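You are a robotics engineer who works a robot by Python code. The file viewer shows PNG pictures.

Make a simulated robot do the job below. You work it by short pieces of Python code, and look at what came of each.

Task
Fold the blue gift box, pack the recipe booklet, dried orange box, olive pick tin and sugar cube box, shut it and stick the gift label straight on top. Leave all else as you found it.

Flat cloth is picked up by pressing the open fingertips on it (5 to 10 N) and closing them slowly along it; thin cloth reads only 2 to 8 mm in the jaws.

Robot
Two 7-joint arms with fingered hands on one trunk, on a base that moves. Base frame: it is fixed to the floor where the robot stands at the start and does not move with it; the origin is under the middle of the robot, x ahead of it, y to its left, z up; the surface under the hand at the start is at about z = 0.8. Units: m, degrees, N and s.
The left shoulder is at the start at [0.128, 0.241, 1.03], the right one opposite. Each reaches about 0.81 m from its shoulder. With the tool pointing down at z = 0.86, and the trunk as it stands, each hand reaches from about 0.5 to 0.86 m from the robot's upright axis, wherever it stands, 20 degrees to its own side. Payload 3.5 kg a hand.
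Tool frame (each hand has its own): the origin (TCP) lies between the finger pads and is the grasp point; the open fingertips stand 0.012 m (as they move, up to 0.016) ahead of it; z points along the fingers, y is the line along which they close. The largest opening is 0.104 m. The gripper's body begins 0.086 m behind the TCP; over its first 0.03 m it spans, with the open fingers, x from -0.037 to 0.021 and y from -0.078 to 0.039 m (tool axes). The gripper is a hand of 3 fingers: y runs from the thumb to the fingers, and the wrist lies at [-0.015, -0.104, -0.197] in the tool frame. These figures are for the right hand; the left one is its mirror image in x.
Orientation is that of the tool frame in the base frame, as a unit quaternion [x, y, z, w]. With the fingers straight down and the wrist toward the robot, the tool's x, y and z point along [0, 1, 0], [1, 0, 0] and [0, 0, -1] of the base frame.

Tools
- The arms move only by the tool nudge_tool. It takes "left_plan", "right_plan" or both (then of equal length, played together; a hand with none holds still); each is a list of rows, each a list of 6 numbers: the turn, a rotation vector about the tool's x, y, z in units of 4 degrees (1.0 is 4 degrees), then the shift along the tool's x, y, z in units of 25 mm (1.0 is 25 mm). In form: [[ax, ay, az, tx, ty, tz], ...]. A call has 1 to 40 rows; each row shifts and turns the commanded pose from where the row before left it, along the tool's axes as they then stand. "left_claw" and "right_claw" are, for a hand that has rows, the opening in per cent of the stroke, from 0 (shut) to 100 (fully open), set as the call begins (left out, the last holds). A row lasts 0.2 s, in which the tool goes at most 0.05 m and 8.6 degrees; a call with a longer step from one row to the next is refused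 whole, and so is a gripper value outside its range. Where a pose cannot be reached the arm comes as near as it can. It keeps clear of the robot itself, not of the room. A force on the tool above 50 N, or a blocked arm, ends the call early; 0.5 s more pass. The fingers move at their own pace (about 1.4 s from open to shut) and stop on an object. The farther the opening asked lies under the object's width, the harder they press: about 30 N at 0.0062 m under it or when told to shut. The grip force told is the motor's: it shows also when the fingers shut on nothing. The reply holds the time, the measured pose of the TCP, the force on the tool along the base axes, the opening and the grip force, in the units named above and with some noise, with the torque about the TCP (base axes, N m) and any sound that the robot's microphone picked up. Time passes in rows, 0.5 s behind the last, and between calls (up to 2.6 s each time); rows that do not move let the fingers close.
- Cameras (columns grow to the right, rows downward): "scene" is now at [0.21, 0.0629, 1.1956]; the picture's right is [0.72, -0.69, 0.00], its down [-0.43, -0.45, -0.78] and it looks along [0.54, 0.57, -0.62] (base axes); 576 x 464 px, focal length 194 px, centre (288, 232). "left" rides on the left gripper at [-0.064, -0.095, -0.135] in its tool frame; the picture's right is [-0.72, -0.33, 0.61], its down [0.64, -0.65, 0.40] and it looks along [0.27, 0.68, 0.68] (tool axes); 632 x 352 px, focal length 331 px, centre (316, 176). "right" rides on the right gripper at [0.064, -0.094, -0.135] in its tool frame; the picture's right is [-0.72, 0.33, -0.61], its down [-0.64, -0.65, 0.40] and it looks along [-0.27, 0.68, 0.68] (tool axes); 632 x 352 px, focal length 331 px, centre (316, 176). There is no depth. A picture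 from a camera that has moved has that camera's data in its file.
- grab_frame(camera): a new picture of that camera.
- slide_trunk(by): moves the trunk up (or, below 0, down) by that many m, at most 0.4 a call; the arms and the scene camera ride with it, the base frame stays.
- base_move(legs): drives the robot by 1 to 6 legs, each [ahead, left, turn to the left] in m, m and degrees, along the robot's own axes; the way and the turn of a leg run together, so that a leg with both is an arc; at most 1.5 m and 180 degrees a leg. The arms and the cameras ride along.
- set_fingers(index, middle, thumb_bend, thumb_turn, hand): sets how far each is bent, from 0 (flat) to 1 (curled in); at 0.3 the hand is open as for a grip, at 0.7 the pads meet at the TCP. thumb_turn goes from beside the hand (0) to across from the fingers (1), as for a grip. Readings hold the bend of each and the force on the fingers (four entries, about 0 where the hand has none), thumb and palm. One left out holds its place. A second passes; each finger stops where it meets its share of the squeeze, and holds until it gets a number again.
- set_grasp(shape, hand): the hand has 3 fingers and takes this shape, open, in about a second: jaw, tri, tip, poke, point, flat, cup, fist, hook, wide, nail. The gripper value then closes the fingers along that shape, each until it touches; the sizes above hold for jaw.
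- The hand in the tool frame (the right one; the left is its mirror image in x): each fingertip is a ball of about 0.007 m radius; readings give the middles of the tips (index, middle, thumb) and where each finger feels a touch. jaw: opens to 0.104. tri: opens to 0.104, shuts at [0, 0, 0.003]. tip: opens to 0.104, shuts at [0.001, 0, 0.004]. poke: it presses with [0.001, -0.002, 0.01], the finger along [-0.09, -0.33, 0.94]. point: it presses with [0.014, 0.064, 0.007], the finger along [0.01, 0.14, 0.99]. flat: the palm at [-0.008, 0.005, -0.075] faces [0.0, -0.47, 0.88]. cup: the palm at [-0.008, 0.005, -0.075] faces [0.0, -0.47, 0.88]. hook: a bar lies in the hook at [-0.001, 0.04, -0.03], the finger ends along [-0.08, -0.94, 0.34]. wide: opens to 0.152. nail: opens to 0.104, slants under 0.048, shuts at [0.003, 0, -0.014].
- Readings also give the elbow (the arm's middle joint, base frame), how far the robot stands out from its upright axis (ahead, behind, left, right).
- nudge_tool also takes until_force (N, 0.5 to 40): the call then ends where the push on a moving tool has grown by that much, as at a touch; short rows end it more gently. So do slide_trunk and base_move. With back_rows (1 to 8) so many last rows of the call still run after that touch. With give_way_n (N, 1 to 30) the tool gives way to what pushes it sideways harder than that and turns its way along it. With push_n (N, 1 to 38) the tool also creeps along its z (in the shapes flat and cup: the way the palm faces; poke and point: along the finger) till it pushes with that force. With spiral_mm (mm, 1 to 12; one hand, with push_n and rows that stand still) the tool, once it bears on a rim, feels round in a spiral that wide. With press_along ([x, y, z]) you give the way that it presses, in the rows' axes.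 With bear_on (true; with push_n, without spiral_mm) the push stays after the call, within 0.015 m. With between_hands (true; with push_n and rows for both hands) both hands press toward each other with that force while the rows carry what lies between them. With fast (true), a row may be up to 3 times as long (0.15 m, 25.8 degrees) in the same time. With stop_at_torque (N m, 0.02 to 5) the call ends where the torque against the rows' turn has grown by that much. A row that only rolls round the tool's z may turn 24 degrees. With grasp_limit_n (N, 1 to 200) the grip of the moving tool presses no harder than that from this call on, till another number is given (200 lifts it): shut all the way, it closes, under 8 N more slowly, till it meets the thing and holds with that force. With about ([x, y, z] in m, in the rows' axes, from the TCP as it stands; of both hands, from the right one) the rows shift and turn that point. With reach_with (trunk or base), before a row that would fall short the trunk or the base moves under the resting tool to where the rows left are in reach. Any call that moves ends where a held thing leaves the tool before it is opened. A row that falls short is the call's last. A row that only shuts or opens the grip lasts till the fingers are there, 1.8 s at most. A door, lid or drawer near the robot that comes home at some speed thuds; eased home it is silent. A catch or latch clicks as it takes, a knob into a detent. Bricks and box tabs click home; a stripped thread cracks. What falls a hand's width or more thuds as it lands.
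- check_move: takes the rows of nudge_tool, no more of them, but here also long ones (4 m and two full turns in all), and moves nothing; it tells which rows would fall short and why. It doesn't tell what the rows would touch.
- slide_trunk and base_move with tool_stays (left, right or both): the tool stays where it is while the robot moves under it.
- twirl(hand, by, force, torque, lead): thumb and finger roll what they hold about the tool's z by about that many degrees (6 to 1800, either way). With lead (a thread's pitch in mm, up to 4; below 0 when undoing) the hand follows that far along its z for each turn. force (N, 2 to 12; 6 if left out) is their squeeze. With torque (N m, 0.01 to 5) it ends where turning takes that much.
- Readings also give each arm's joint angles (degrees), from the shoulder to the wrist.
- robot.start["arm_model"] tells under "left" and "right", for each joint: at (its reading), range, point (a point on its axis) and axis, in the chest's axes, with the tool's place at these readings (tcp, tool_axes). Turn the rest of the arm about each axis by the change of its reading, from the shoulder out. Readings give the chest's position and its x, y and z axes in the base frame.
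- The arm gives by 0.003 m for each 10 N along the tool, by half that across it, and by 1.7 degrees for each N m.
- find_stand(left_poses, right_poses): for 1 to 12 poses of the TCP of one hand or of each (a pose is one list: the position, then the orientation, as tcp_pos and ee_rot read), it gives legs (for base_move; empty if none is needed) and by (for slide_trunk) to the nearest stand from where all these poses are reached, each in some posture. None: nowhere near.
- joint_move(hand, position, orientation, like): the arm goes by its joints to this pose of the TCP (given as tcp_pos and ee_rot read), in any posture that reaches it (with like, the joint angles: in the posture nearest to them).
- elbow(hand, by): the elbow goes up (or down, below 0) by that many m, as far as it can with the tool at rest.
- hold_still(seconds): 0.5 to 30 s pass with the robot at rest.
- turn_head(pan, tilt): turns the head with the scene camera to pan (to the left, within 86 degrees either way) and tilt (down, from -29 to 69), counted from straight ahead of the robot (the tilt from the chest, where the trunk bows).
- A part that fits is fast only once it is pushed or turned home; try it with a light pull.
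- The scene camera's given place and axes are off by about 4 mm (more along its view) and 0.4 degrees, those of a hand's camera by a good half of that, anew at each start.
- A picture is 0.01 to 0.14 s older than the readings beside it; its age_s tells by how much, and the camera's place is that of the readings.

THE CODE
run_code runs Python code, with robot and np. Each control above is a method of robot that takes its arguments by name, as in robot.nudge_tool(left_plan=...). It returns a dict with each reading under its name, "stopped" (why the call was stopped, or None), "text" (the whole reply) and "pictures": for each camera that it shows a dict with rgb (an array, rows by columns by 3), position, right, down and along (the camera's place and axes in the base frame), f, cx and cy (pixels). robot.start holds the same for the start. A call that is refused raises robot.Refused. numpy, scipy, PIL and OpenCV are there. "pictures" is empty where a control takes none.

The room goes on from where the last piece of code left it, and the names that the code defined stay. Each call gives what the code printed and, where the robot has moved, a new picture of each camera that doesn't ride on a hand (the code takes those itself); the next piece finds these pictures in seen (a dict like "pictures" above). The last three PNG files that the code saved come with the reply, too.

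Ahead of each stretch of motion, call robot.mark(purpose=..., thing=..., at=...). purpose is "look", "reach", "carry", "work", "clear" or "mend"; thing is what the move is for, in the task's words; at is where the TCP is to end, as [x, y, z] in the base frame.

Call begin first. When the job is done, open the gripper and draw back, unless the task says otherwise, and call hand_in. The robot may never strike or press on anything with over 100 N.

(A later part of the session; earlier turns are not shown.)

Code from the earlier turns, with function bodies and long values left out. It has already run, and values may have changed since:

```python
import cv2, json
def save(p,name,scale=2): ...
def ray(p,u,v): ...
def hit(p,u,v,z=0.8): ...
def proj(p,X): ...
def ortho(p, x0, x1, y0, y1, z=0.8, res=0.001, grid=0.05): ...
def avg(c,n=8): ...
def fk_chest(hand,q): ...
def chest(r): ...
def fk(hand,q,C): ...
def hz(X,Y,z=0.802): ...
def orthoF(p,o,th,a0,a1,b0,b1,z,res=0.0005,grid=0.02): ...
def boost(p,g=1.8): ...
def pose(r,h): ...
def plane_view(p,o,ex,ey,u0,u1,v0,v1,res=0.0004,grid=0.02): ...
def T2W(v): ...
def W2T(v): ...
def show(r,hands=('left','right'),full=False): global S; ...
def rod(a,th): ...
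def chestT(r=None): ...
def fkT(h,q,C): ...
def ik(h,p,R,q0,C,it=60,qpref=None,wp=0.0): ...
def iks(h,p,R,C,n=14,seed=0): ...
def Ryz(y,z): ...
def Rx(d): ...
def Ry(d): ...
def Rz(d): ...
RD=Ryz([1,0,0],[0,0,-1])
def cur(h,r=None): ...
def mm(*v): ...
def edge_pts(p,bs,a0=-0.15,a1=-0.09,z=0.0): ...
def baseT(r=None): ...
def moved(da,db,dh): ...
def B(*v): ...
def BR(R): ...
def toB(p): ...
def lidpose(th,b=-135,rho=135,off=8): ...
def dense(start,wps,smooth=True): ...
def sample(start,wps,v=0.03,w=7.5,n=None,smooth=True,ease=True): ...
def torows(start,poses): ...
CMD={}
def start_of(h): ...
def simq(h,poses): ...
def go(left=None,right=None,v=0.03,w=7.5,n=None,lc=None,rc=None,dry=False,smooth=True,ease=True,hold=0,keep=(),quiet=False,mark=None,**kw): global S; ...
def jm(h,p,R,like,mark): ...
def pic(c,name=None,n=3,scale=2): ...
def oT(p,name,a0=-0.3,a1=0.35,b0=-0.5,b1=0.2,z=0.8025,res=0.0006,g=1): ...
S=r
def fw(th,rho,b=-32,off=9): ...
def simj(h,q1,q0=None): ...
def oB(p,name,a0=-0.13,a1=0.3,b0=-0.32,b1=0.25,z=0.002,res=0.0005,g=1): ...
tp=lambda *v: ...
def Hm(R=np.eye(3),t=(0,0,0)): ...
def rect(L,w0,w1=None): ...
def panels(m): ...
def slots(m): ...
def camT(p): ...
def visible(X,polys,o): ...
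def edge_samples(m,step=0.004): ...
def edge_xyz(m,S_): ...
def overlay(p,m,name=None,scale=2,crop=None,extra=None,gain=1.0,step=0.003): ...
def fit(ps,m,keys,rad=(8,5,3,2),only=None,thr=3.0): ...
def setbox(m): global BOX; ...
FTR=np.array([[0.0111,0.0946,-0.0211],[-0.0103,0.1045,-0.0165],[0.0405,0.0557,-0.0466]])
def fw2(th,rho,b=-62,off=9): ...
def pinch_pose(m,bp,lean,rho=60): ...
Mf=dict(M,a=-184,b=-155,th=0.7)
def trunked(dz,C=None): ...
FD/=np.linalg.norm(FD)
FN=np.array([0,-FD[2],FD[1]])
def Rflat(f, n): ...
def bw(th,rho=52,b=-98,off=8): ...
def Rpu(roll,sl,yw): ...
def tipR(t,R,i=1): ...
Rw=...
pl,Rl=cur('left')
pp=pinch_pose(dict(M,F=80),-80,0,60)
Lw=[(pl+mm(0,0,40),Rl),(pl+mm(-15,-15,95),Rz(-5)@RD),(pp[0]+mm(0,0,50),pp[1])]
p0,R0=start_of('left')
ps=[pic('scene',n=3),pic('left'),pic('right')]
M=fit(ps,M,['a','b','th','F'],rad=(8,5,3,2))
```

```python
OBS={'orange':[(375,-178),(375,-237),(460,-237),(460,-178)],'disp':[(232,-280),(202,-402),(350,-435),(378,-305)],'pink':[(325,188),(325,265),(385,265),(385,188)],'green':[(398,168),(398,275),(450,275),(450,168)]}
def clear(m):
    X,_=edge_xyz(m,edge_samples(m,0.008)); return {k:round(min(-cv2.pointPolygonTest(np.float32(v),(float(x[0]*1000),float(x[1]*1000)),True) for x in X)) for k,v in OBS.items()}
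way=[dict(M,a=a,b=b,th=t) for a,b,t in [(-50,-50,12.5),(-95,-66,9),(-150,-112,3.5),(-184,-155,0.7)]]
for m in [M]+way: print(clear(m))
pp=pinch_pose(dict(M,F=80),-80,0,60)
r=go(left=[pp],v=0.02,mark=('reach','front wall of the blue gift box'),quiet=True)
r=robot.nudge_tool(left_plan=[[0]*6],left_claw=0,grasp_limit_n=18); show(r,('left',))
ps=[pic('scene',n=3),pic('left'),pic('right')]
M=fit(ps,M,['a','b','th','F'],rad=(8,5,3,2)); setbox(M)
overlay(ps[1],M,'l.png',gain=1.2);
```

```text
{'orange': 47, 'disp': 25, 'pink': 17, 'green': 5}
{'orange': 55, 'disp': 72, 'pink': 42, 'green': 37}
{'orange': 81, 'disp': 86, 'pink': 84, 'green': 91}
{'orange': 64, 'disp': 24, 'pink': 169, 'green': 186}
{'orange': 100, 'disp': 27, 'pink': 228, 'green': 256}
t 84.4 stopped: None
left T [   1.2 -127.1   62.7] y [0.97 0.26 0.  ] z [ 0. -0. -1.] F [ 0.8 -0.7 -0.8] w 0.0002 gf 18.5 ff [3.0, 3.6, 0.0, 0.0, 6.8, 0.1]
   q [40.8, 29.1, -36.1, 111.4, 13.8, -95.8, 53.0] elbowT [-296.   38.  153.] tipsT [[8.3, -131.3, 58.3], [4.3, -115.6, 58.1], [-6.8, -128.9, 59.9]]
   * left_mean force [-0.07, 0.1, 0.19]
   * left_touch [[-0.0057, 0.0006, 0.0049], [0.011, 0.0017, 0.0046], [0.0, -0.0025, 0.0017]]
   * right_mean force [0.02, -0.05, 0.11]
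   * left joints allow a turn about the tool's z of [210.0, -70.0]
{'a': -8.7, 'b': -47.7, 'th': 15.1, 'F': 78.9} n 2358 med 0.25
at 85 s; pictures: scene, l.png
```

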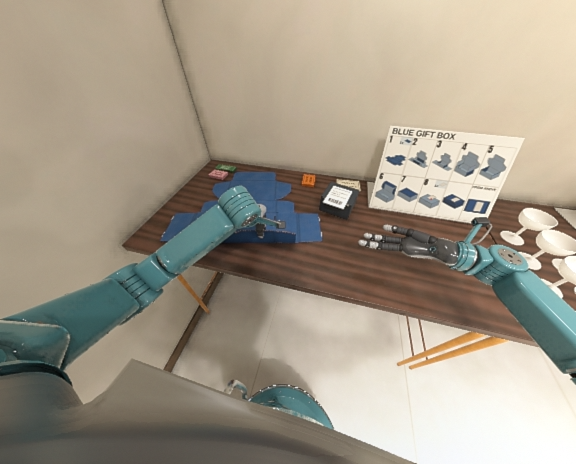

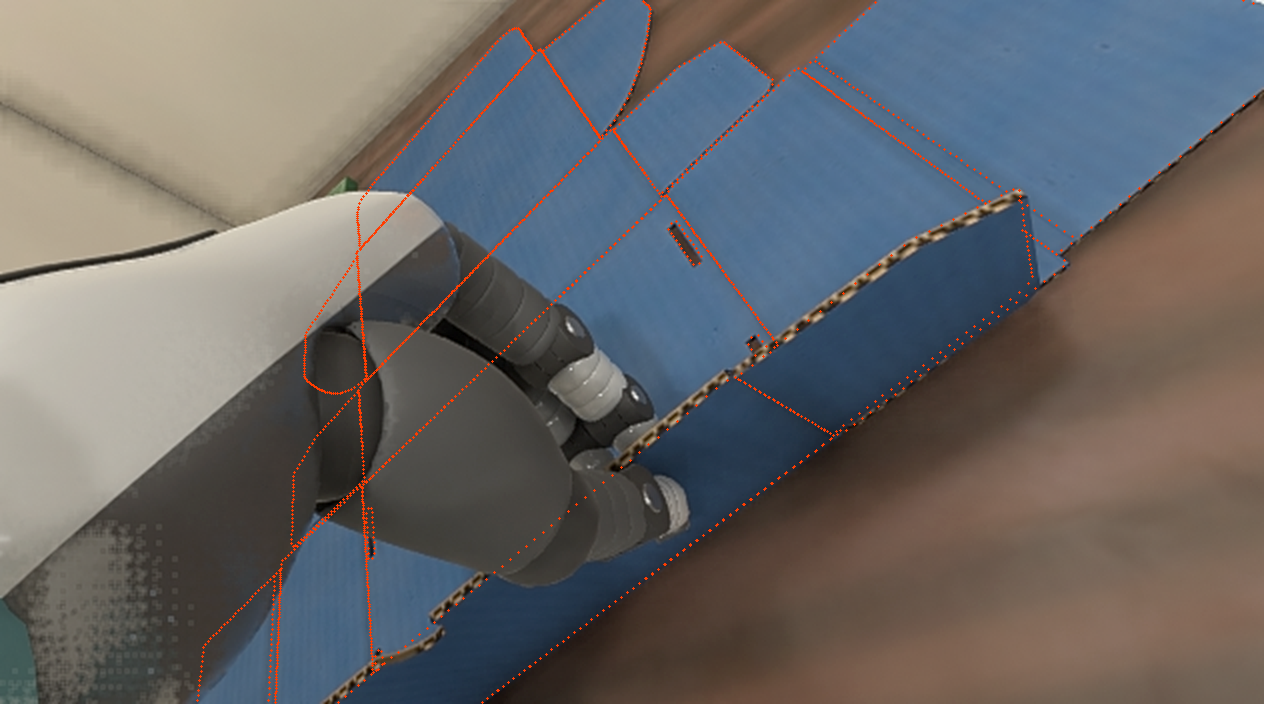

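```python
def carry_poses(h,m0,ms):
    p,R=start_of(h); o0=mm(m0['a'],m0['b'],0); out=[]
    for m in ms:
        Z=Rz(m['th']-m0['th']); out.append((mm(m['a'],m['b'],0)+Z@(p-o0),Z@R))
    return out
r=go(left=carry_poses('left',M,way),v=0.018,mark=('carry','blue gift box'))
ps=[pic('scene',n=3),pic('left'),pic('right')]
M=fit(ps,way[-1],['a','b','th','F'],rad=(20,12,8,5,3,2)); setbox(M)
overlay(ps[0],M,'s.png',5,(130,140,440,350)); overlay(ps[1],M,'l.png',gain=1.2); overlay(ps[2],M,'r.png',gain=1.2); print(clear(M))
```

```text
t 87.9 stopped: None
left T [-192.6 -238.    62.4] y [ 1.    0.01 -0.  ] z [-0.  0. -1.] F [-0.7  1.5 -0.3] w 0.0002 gf 18.0 ff [12.7, 4.9, 0.0, 0.0, 17.5, 0.0]
   q [27.3, 23.6, -56.7, 143.9, -3.8, -115.0, 59.0] elbowT [-354.    4.  106.] tipsT [[-185.2, -242.3, 58.5], [-189.4, -225.3, 59.5], [-199.6, -238.9, 60.3]]
   * left_touch [[-0.0057, 0.0027, 0.0043], [0.0111, -0.0004, 0.0042], [-0.0007, -0.0007, 0.0021]]
   * left joints allow a turn about the tool's z of [0.0, 0.0]
{'a': -196.8, 'b': -156.9, 'th': 11.6, 'F': 69.0} n 2283 med 0.27
{'orange': 110, 'disp': 53, 'pink': 186, 'green': 220}
at 88 s; pictures: scene, s.png, l.png, r.png
```

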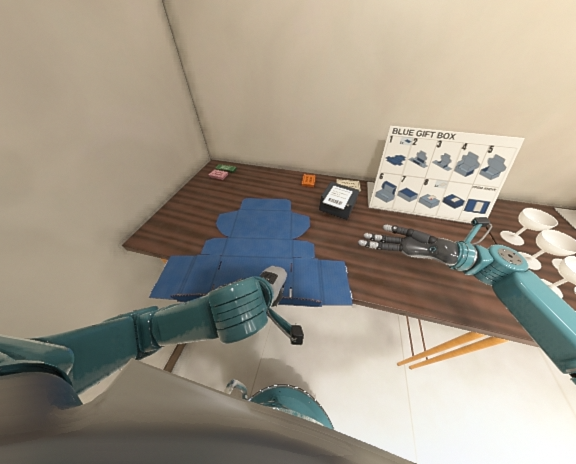

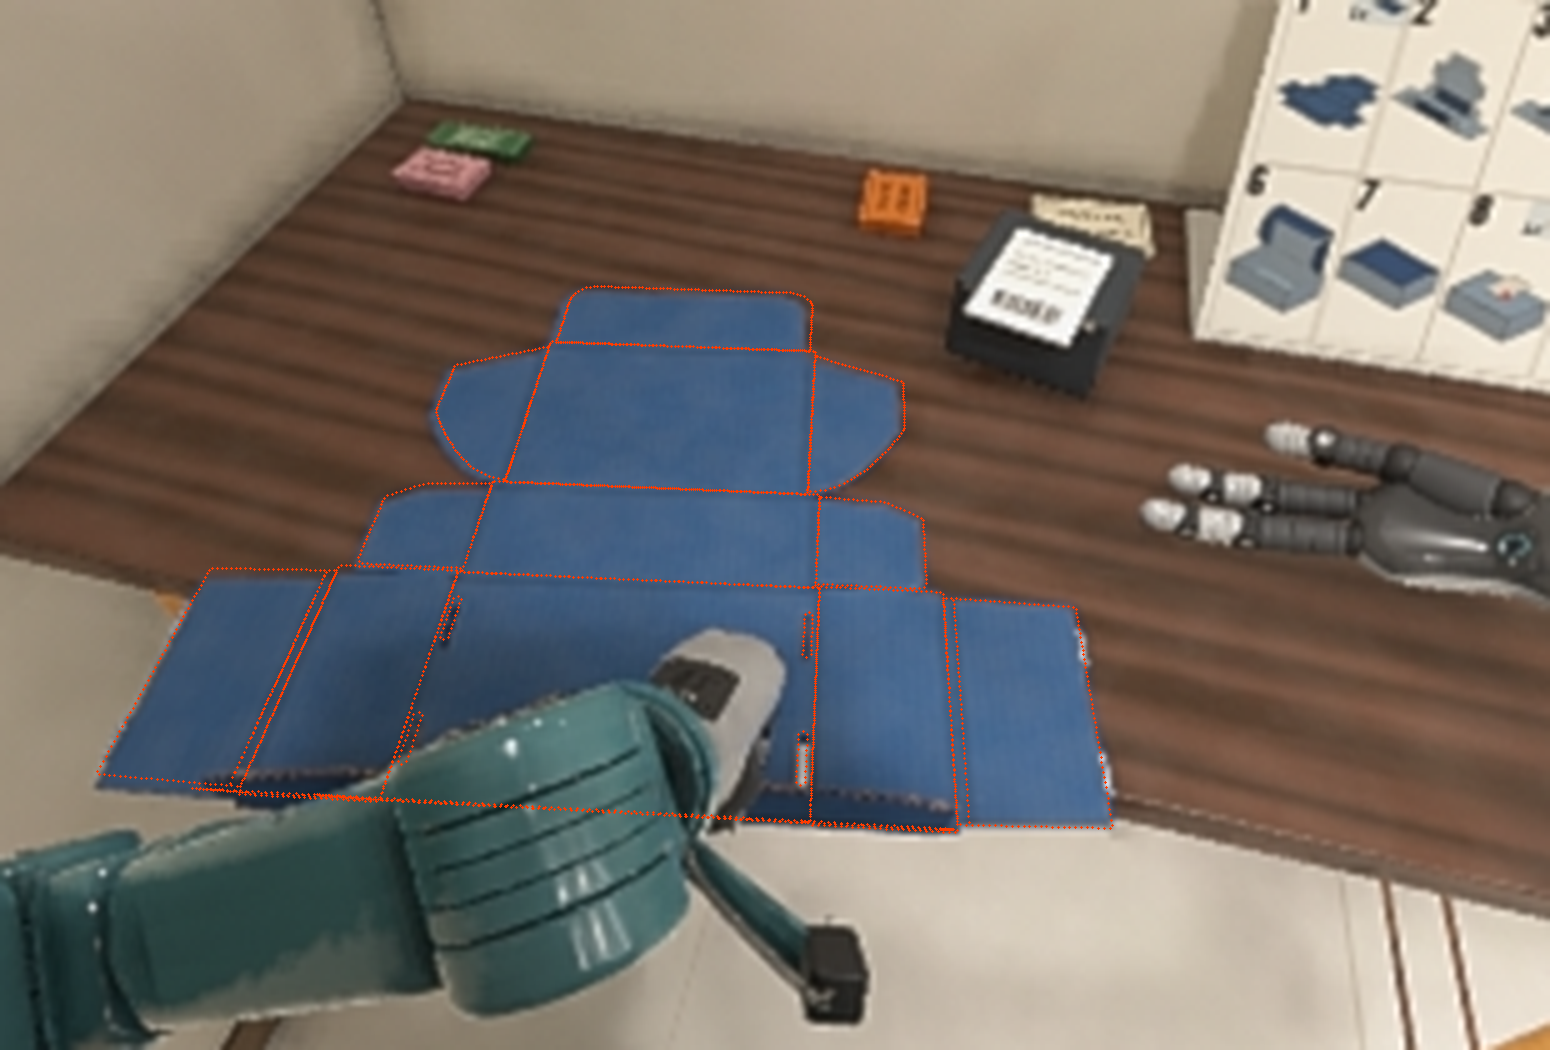

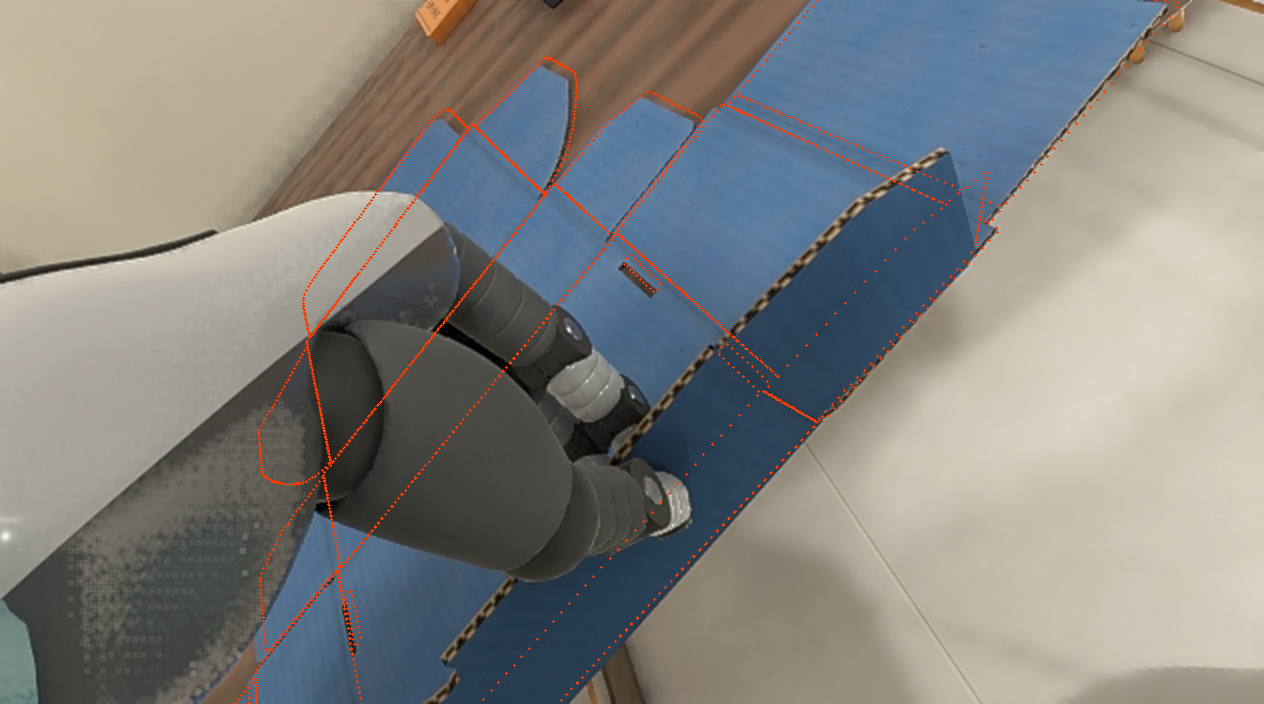

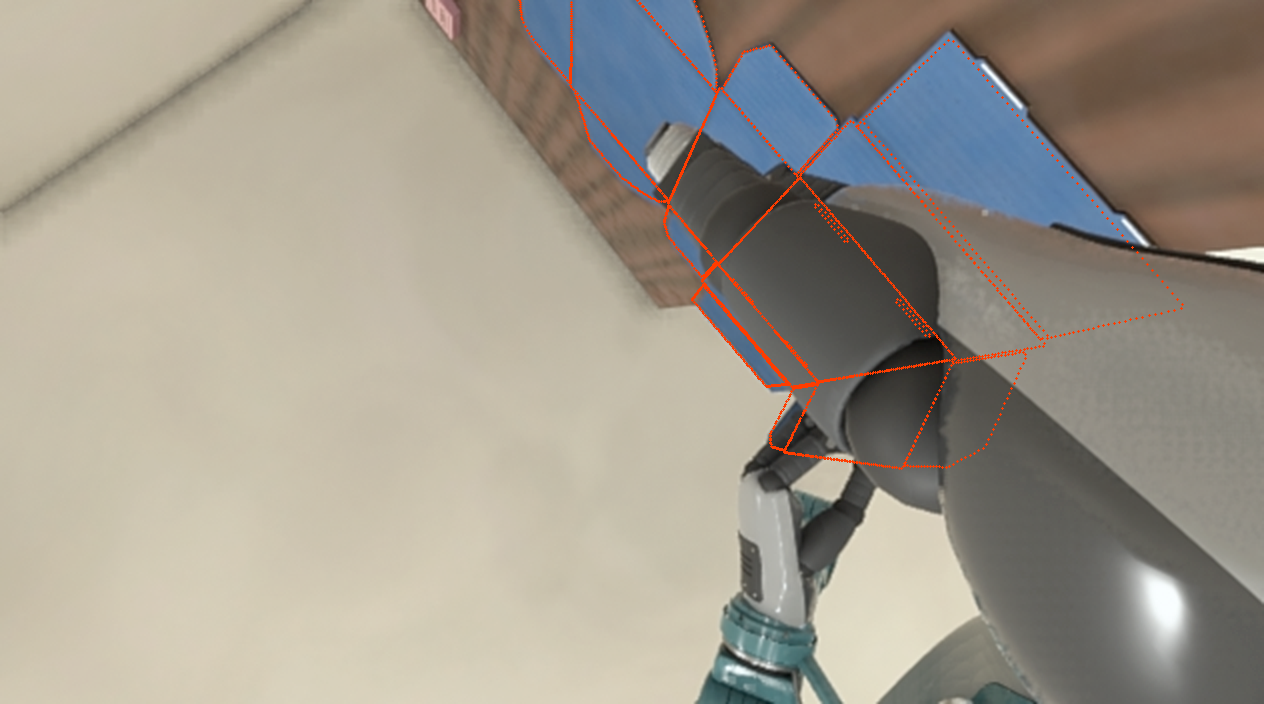

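```python
p0,R0=cur('left')
for d,yaw,roll,lean in [((0,0,0),-22,0,0),((15,0,0),-22,0,0),((15,0,0),-22,15,0),((15,0,0),-22,25,0),((25,10,0),-22,20,0),((10,0,0),-22,15,-8),((10,0,0),-22,0,10),((10,0,0),-22,-15,0),((15,15,0),-22,0,10)]:
    R1=Rz(yaw)@Rx(roll)@Ry(lean)@R0
    ps=sample((p0,R0),[(p0+mm(*d),R1)],0.02,5)
    ck=robot.check_move(left_plan=torows((p0,R0),ps)); print(d,yaw,roll,lean,ck['text'].split('\n')[0][:230])
```

```text
(0, 0, 0) -22 0 0 left hand would fall short: row 5 (row 5: joint 4 at its end (1 is at the shoulder); short by 0.002 m and 4.0 degrees; the last pose is in reach with the trunk moved by 0.05 m; with reach_with the robot looks for a place from whic
(15, 0, 0) -22 0 0 every row is in reach
(15, 0, 0) -22 15 0 every row is in reach
(15, 0, 0) -22 25 0 every row is in reach
(25, 10, 0) -22 20 0 every row is in reach
(10, 0, 0) -22 15 -8 every row is in reach
(10, 0, 0) -22 0 10 every row is in reach
(10, 0, 0) -22 -15 0 every row is in reach
(15, 15, 0) -22 0 10 every row is in reach
at 88 s; pictures: scene
```

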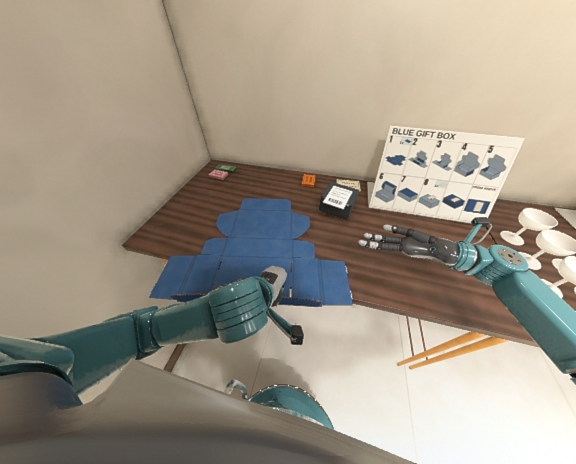

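```python
go(left=[(p0+mm(4,16,0),Rz(-13)@Ry(8)@R0)],dry=True)
r=go(left=[(p0+mm(4,16,0),Rz(-13)@Ry(8)@R0)],v=0.005,w=3,lc=0,grasp_limit_n=32,mark=('carry','blue gift box'))
ps=[pic('scene',n=3),pic('left'),pic('right')]
M=fit(ps,dict(M,a=-185,b=-141,th=5,F=82),['a','b','th','F'],rad=(20,12,8,5,3,2)); setbox(M)
overlay(ps[0],M,'s.png',5,(130,140,440,350)); overlay(ps[1],M,'l.png',gain=1.2); print(clear(M))
```

```text
left model: err 0.0000 q [  29.   28.  -46.  142.   17. -111.   48.] elbow [-345.   26.  119.] wrist [-260. -192.  272.]
CHECK 4 rows: every row is in reach
left fingertips at the last pose, as now bent (base frame): [[0.136, 0.276, 0.858], [0.136, 0.293, 0.859], [0.123, 0.282, 0.861]]
t 89.7 stopped: None
left T [-190.1 -220.4   63.9] y [ 0.97 -0.2  -0.14] z [-0.13  0.03 -0.99] F [-0.1  1.3 -0.3] w 0.0002 gf 29.8 ff [21.0, 7.6, 0.1, 0.1, 28.4, 0.0]
   q [28.9, 28.4, -46.4, 142.9, 17.1, -110.5, 48.7] elbowT [-342.   28.  123.] tipsT [[-185.9, -227.9, 59.6], [-184.7, -210.1, 60.1], [-196.9, -219.9, 61.6]]
   * left_touch [[-0.0057, 0.0027, 0.0045], [0.0105, -0.0012, 0.0033], [-0.0003, -0.0019, 0.0025]]
   * left joints allow a turn about the tool's z of [250.0, -10.0]
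{'a': -187.7, 'b': -141.1, 'th': -0.3, 'F': 89.2} n 2466 med 0.28
{'orange': 105, 'disp': 33, 'pink': 223, 'green': 252}
at 90 s; pictures: scene, s.png, l.png
```

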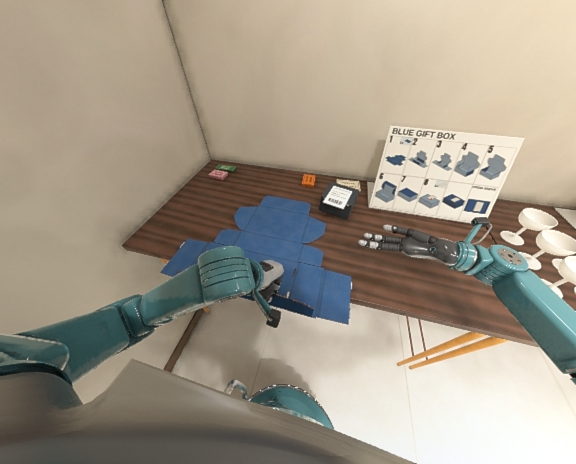

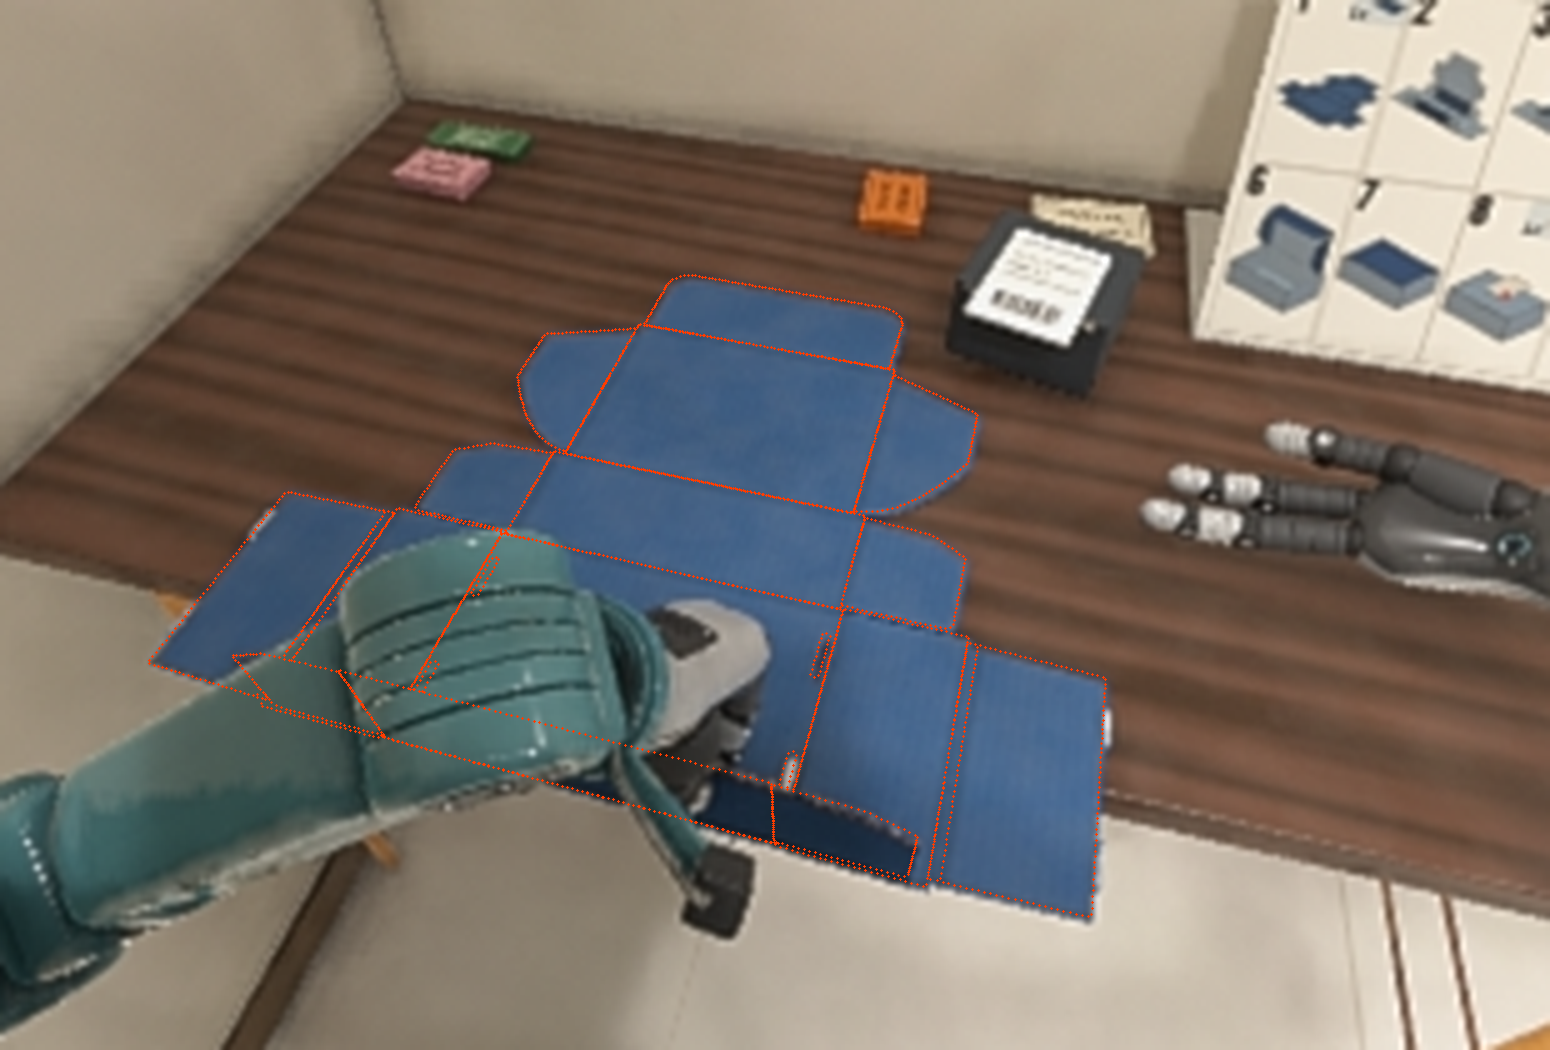

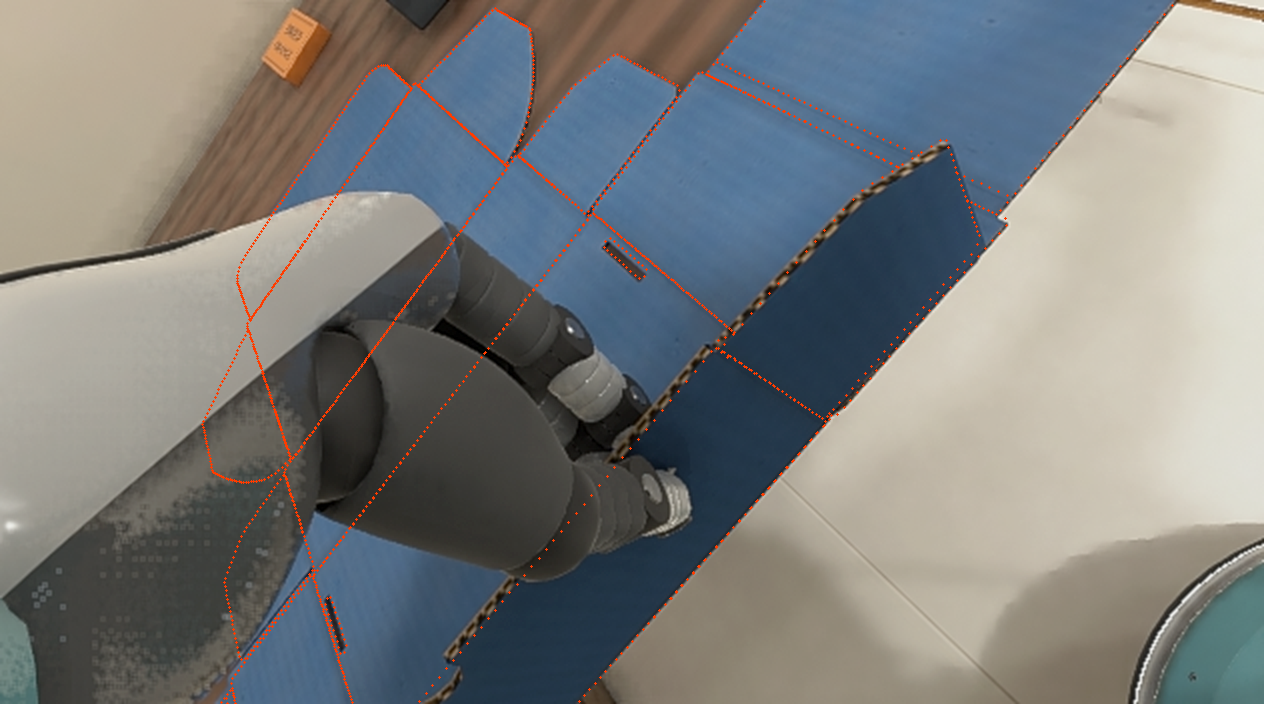

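```python
p0,R0=cur('left')
r=go(left=[(p0+mm(-7,0,-31),Ry(-10)@R0)],v=0.007,w=2.5,mark=('work','blue gift box'))
ps=[pic('scene',n=3),pic('left'),pic('right')]
M2=fit(ps,dict(M,piv=71,tilt=21,K=-18,L=-6,F=100),['a','b','th','F','tilt','K','L','Sr','Sl'],rad=(20,12,8,5,3,2))
overlay(ps[0],M2,'s.png',5,(130,140,440,350)); overlay(ps[1],M2,'l.png',gain=1.2); overlay(ps[2],M2,'r.png',gain=1.2);
```

```text
CHECK 6 rows: left hand would fall short: row 4 (row 4: joint 4 at its end (1 is at the shoulder); short by 0.006 m and 2.0 degrees; the last pose is in reach with the trunk moved by 0.05 m; with reach_with the robot looks for a place from which the rows are in reach)
left fingertips at the last pose, as now bent (base frame): [[0.128, 0.275, 0.829], [0.129, 0.292, 0.83], [0.117, 0.281, 0.829]]
Traceback (most recent call last):
  File "code48", line 3, in <module>
    r=go(left=[(p0+mm(-7,0,-31),Ry(-10)@R0)],v=0.007,w=2.5,mark=('work','blue gift box'))
  File "code11", line 45, in go
    if not dry: raise RuntimeError('out of reach')
                ^^^^^^^^^^^^^^^^^^^^^^^^^^^^^^^^^^
RuntimeError: out of reach
at 90 s; pictures: scene
```

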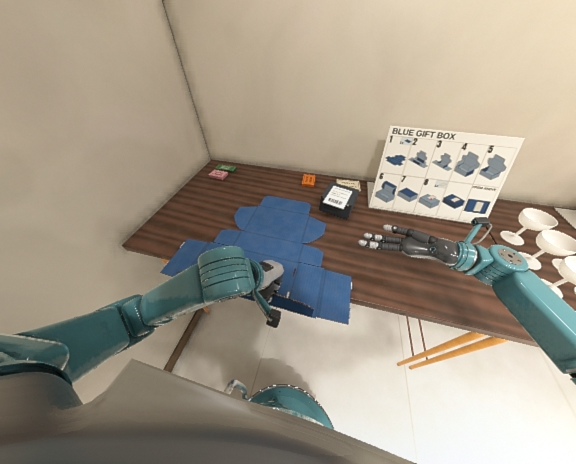

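```python
r=go(left=[(p0+mm(0,0,-29),Ry(-3)@R0)],v=0.007,w=2.5,mark=('work','blue gift box'))
ps=[pic('scene',n=3),pic('left'),pic('right')]
M2=fit(ps,dict(M,piv=71,tilt=21,K=-18,L=-6,F=105),['a','b','th','F','tilt','K','L','Sr','Sl'],rad=(20,12,8,5,3,2))
overlay(ps[0],M2,'s.png',5,(130,140,440,350)); overlay(ps[1],M2,'l.png',gain=1.2); overlay(ps[2],M2,'r.png',gain=1.2);
```

```text
t 91.2 stopped: None
left T [-191.  -219.7   34.2] y [ 0.97 -0.2  -0.09] z [-0.09  0.03 -1.  ] F [-1.1 -0.7  3.2] w 0.0002 gf 30.1 ff [21.1, 8.1, 0.0, 0.0, 29.2, 0.1]
   q [24.5, 31.2, -49.9, 141.3, 10.0, -102.5, 49.0] elbowT [-368.   44.  120.] tipsT [[-186.6, -227.2, 30.1], [-185.4, -209.4, 30.7], [-197.7, -219.2, 31.6]]
   * left_touch [[-0.0063, 0.0031, 0.0037], [0.0096, -0.0016, 0.0038], [-0.0001, -0.0024, 0.0018]]
   * left joints allow a turn about the tool's z of [260.0, -30.0]
{'a': -189.2, 'b': -141.4, 'th': -0.6, 'F': 106.4, 'tilt': 21.9, 'K': -3.2, 'L': -24.6, 'Sr': -2.0, 'Sl': 0.7} n 1992 med 0.25
at 91 s; pictures: scene, s.png, l.png, r.png
```

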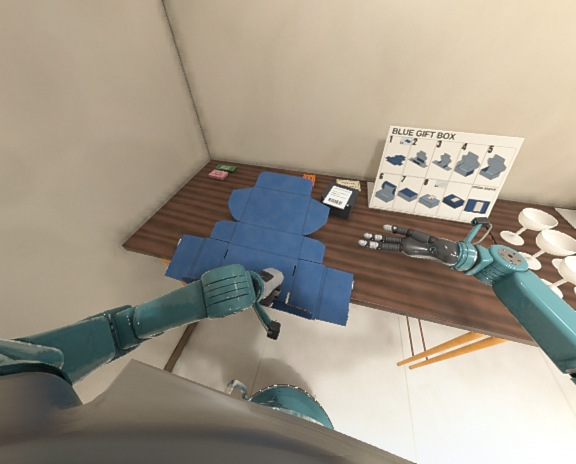

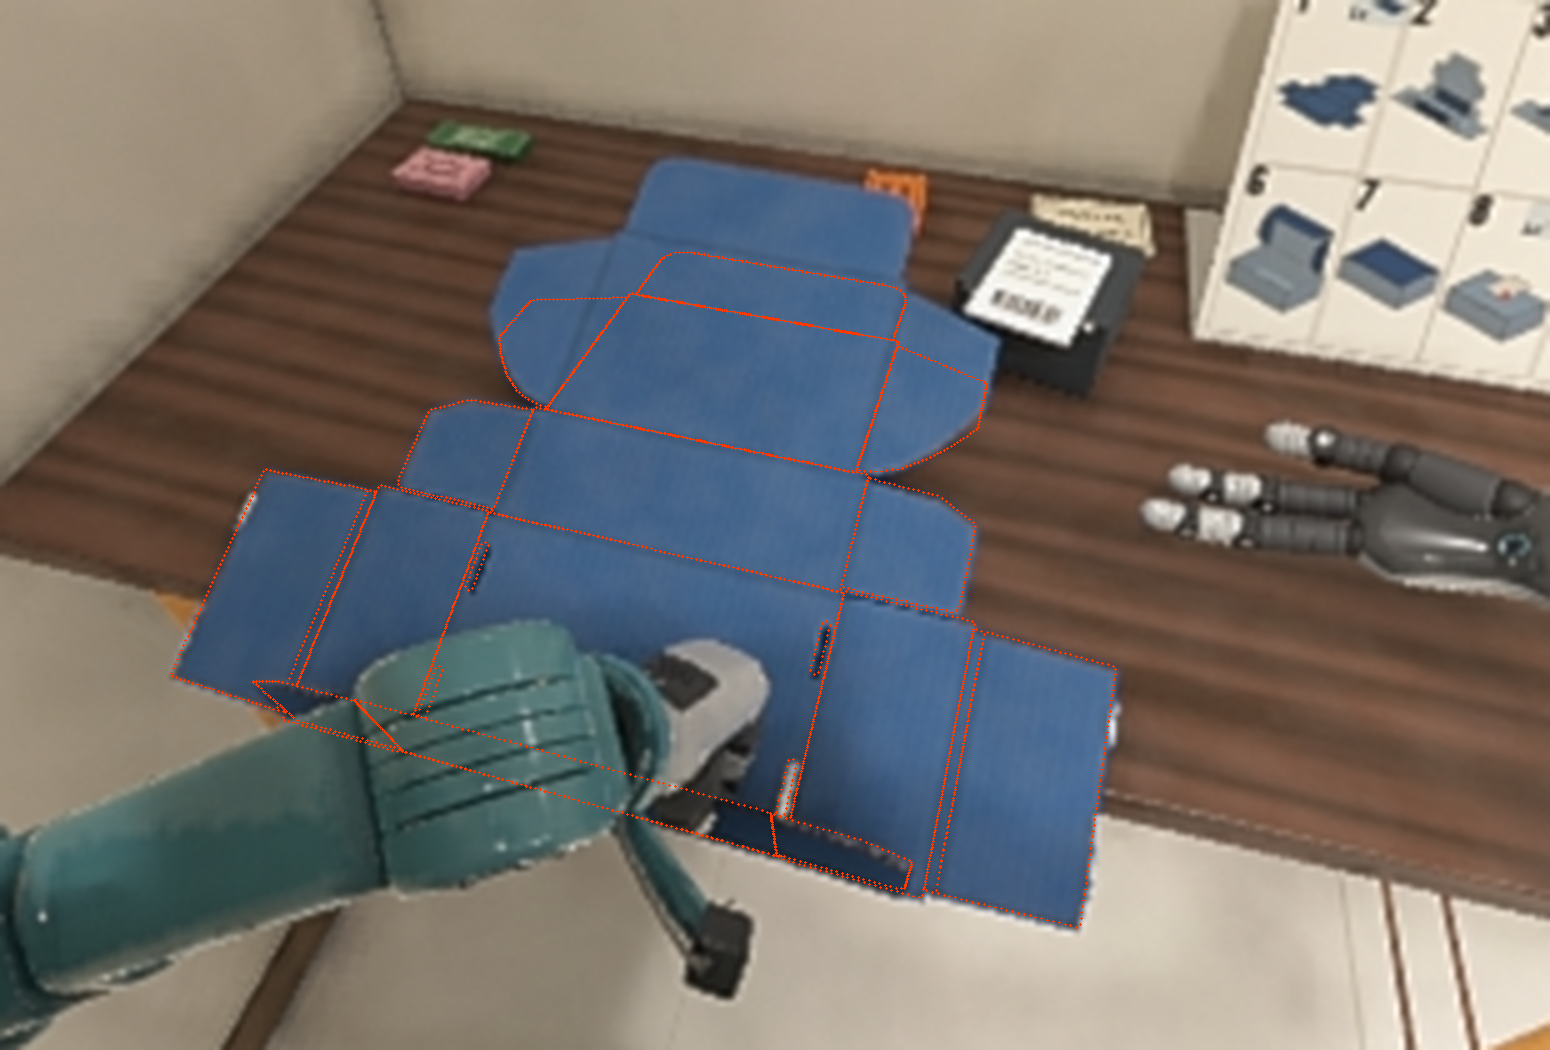

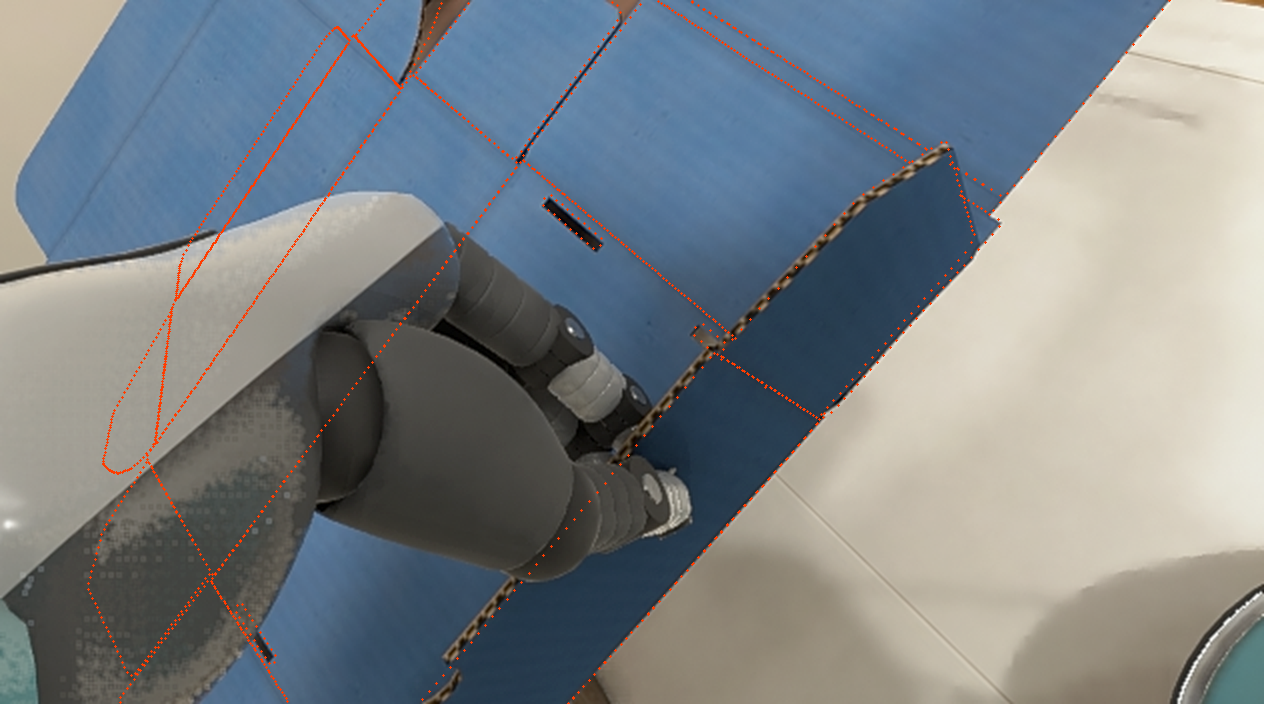

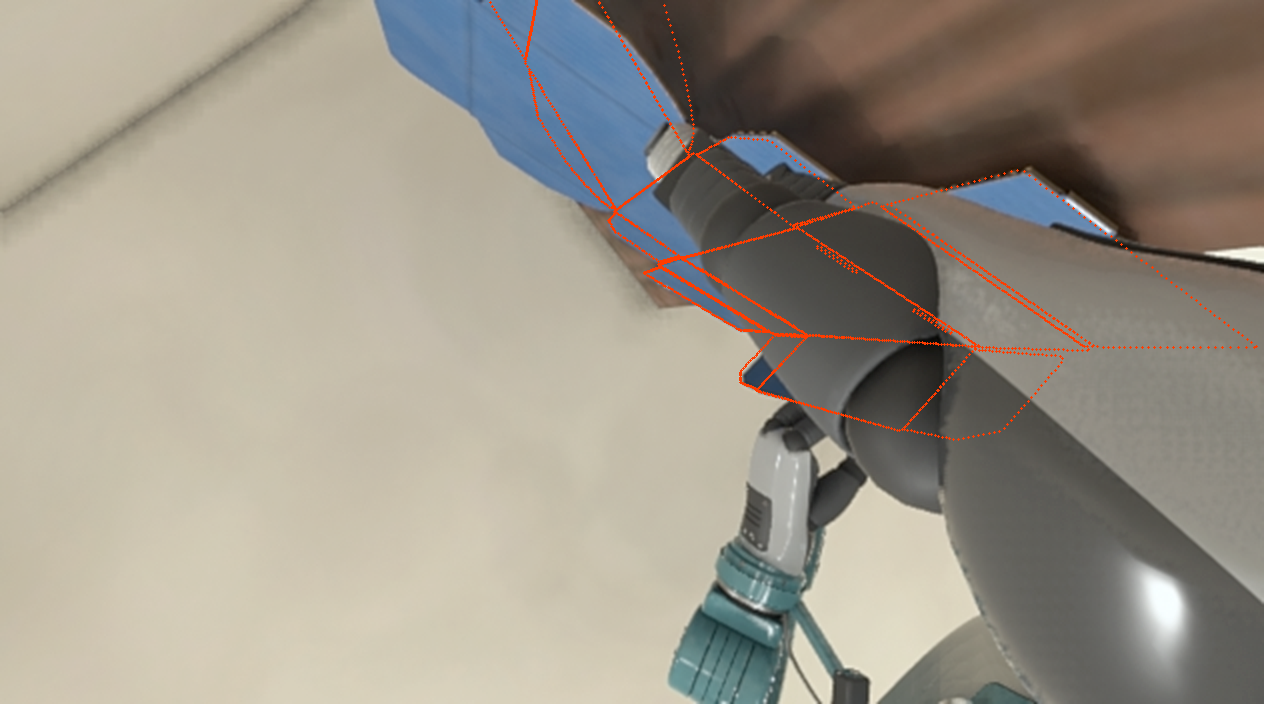

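```python
M2=fit(ps,dict(M2,K=-3,L=-2),['a','b','th','F','tilt','K','L','T'],rad=(12,8,5,3,2))
def hand_spheres(h,shape='jaw',w=104):
    C=[]
    def cap(n,a,b,r0,r1=None):
        a=np.array(a,float); b=np.array(b,float); r1=r0 if r1 is None else r1; k=max(2,int(np.linalg.norm(b-a)/6)+1)
        for t in np.linspace(0,1,k): C.append((n,*(a+(b-a)*t),r0+(r1-r0)*t))
    cap('palm',(-8,-45,-116),(-3,26,-84),15,13); cap('palm',(6,-35,-112),(10,30,-80),12,11); cap('palm',(-22,-45,-120),(-16,30,-86),14,12); cap('palm',(-12,-52,-113),(-10,-35,-108),16,14)
    for t in np.arange(0,2*np.pi,0.5):
        c=np.array([-15,-60,-138])+24*(np.cos(t)*np.array([1,0,0])+np.sin(t)*np.array([0,0.8,-0.6])); C.append(('ring',*c,14))
    cap('wrist',(-15,-75,-158),(-15,-104,-197),28,46); cap('cam',(66,-98,-142),(67,-101,-148),19); cap('cam',(20,-65,-138),(60,-100,-150),6)
    if shape=='jaw':
        f=lambda *v:np.interp(w,[0,36,104],v); t=w/2+7
        I=[(11,33,-74),(8,f(36,44,53),f(-30,-31,-33)),(7,f(19,35,59),f(-8,-9,-9)),(6,t,3.5)]
        Mi=[(-12,35,-81),(-12,f(42,50,61),f(-37,-38,-42)),(-11,f(21,38,63),f(-10,-12,-13)),(-11,t,3.5)]
        Th=[(-2,-20,-97),(0,f(-28,-30,-30),-67),(0,f(-33,-38,-38),-50),(0,f(-16,-30,-49),f(-14,-15,-17)),(0,-t,2.5)]
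    else:
        ln=lambda a,b:[a,tuple(np.array(a)+(np.array(b)-a)*0.55+[0,1.5,-3]),tuple(np.array(a)+(np.array(b)-a)*0.85+[0,1,-2]),b]
        I=ln((11,33,-74),(11,94.5,-21)); Mi=ln((-12,35,-81),(-10.3,104.5,-16.5)); Th=[(5,-22,-97),(20,3,-80),(27,17,-70),(38,42,-53),(42,55,-46)]
    for n,F in (('index',I),('middle',Mi)):
        cap(n,F[0],F[1],10,8); cap(n,F[1],F[2],8,7); cap(n+'tip',F[2],F[3],7,7)
    cap('thumb',Th[0],Th[1],14,15); cap('thumb',Th[1],Th[2],15,11); cap('thumb',Th[2],Th[3],10,8); cap('thumbtip',Th[3],Th[4],8,7.5)
    N=np.array([c[0] for c in C]); X=np.array([c[1:4] for c in C])/1000; r=np.array([c[4] for c in C])/1000
    if h=='left': X=X*[-1,1,1]
    return N,X,r
def poly_dist(X,V):
    n=np.cross(V[1]-V[0],V[-1]-V[0]); n/=np.linalg.norm(n); ins=np.ones(len(X),bool); d=np.full(len(X),9.)
    for i in range(len(V)):
        e=V[(i+1)%len(V)]-V[i]; ins&=(np.cross(e,X-V[i])@n)>0
        t=np.clip((X-V[i])@e/(e@e),0,1); d=np.minimum(d,np.linalg.norm(X-V[i]-t[:,None]*e,axis=1))
    return np.where(ins,np.abs((X-V[0])@n),d)
def hand_clear(h,pose_,m,shape='jaw',w=104,lim=8,other=None):
    N,X,r=hand_spheres(h,shape,w); W=pose_[0]+X@pose_[1].T; out={}
    def add(k,d):
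        for n in np.unique(N):
            v=d[N==n].min()*1000
            if v<lim: out[str(n)+'-'+k]=int(round(v))
    for k,V in panels(m)[0].items(): add(k,poly_dist(W,V)-r-0.001)
    dx=np.maximum(0,-0.117-W[:,0]); dz=np.maximum(W[:,2]-0.0013,np.minimum(0,0)*W[:,2]) ; add('table',np.where(dx>0,np.hypot(dx,np.maximum(dz,0)),W[:,2]-0.0013)-r)
    add('room',np.minimum(0.335-W[:,1],0.488-W[:,0])-r)
    if other:
        N2,X2,r2=hand_spheres(other[0],other[2],other[3]); W2=other[1][0]+X2@other[1][1].T
        add('hand',(np.linalg.norm(W[:,None]-W2[None],axis=2)-r2[None]).min(1)-r-0.01)
    return out
def on_panel(m,k,x,y,z=0):
    return (panels(m)[1][k]@np.array([x,y,z,1.]))[:3]/1000
C=moved(0.03,0.005,20)
Rin=Rpu(8,16,0)
for b in [-200,-160,-130,-100,-88]:
    po=tipR(on_panel(M2,'K',87,b,-13),Rin); print(b,np.round(on_panel(M2,'K',87,b,-13)*1000),hand_clear('right',po,M2,'flat'))
q,e,pts=ik('right',*po,S['right_joint angles'],C); print(np.round(q),e,pts[3],pts[5])
q,e,pts=ik('left',*cur('left'),S['left_joint angles'],C); print(np.round(q),e,pts[3],pts[5])
```

```text
{'a': -189.3, 'b': -141.6, 'th': -0.6, 'F': 106.4, 'tilt': 22.0, 'K': -2.7, 'L': 0.4, 'T': 0.2} n 2541 med 0.25
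-200 [  43. -344.   50.] {}
-160 [  43. -304.   50.] {}
-130 [  44. -274.   50.] {'index-Dr': 7, 'indextip-Dr': 6, 'middletip-Dr': 5, 'thumbtip-Dr': 4}
-100 [  44. -244.   50.] {'middletip-K': 7, 'indextip-L': 6, 'middletip-L': 5, 'index-Dr': 5, 'indextip-Dr': 6, 'middle-Dr': 7, 'middletip-Dr': 6, 'thumb-Dr': -4, 'thumbtip-Dr': -2}
-88 [  44. -232.   50.] {'middletip-K': 7, 'index-L': 8, 'indextip-L': 6, 'middle-L': 7, 'middletip-L': 5, 'index-Dr': 3, 'indextip-Dr': 7, 'middle-Dr': 7, 'middletip-Dr': 8, 'thumb-Dr': -7, 'thumbtip-Dr': -2}
[ 31.  34. -31.  71. 146. -63.  64.] 2.3875442587953845e-09 [-0.1872 -0.6384  0.1423] [ 0.0481 -0.5079  0.0654]
[  33.   15.  -62.  130.   10. -101.   39.] 2.5537702450287633e-09 [-0.4075  0.0151  0.1061] [-0.2723 -0.1898  0.2405]
at 91 s; pictures: none, as the robot has not moved
```

```python
robot.mark(purpose='reach',thing='back wall of the blue gift box',at=[float(x) for x in T2W(cur('right')[0])])
r=robot.base_move(legs=[[0.03,0,20]],tool_stays='both'); CMD.clear(); show(r,full=True); print(baseT())
ps=[pic('scene',n=3),pic('left'),pic('right')]
M2=fit(ps,M2,['a','b','th','F','tilt','K','L'],rad=(8,5,3,2))
Rin=Rpu(-3,16,0)
path=[tipR(on_panel(M2,'K',87,-215,-12),Rin),tipR(on_panel(M2,'K',87,-170,-15),Rin),tipR(on_panel(M2,'K',87,-88,-14),Rin)]
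for po in sample(cur('right'),path,0.02): print(hand_clear('right',po,M2,'flat'),end='; ')
go(right=path,dry=True)
```

```text
t 95.0 stopped: None
left T [-190.9 -219.3   33.8] y [ 0.97 -0.2  -0.09] z [-0.09  0.03 -1.  ] F [-1.2 -0.4  2.5] w 0.0002 gf 30.3 ff [22.2, 7.8, 0.1, 0.1, 30.7, 0.0]
   q [32.7, 14.6, -62.2, 129.8, 10.1, -100.7, 38.6] elbowT [-406.   14.  106.] tipsT [[-186.5, -226.9, 29.7], [-185.2, -209.0, 30.3], [-197.9, -219.2, 30.6]]
right T [ -19.8 -472.3  218.5] y [ 0.17  0.63 -0.76] z [-0.05  0.78  0.63] F [ 1.2 -0.4  1.1] w 0.0 gf 0.0 ff [0.0, 0.0, 0.0, 0.0, 0.1, 0.1]
   q [-17.5, 65.2, 7.1, 103.9, 164.4, -58.6, 62.4] elbowT [-286. -803.  250.] tipsT [[10.6, -431.8, 131.2], [-11.6, -420.3, 124.3], [31.9, -475.9, 153.6]]
   * left_touch [[-0.0077, 0.0012, 0.0043], [0.0112, -0.0016, 0.0045], [0.0005, -0.0023, 0.0013]]
{'trunk travel left (down, up)': [-0.27, 0.484], 'robot x, y, heading': [-0.1769, 0.1533, 23.6], 'stands out': [0.468, 0.24, 0.365, 0.583], 'chest position': [-0.1265, 0.1738, 1.1766], 'chest axes': [[0.9066, 0.3935, -0.1523], [-0.3982, 0.9173, 0.0], [0.1397, 0.0607, 0.9883]], 'head pan, tilt': [15.0, 47.9]}
(array([-0.5047, -0.3288,  0.    ]), 19.900000000000002)
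{'a': -191.8, 'b': -140.9, 'th': -1.7, 'F': 107.2, 'tilt': 20.7, 'K': -1.9, 'L': 0.5} n 2454 med 0.26
{}; {}; {}; {}; {}; {}; {}; {}; {}; {}; {'middletip-Dr': 8}; {'middletip-Dr': 7}; {'middletip-L': 6, 'middle-Dr': 8, 'middletip-Dr': 8, 'thumb-Dr': 5, 'thumbtip-Dr': 8}; {'middle-L': 8, 'middletip-L': 6, 'index-Dr': 8, 'middle-Dr': 7, 'thumb-Dr': 2, 'thumbtip-Dr': 8}; right model: err 0.0000 q [ 33.  41. -43.  75. 163. -55.  65.] elbow [-181. -662.  162.] wrist [  33. -512.   62.]
CHECK 10 rows: every row is in reach
right fingertips at the last pose, as now bent (base frame): [[0.385, 0.27, 0.844], [0.361, 0.28, 0.843], [0.416, 0.227, 0.855]]
at 95 s; pictures: scene
```

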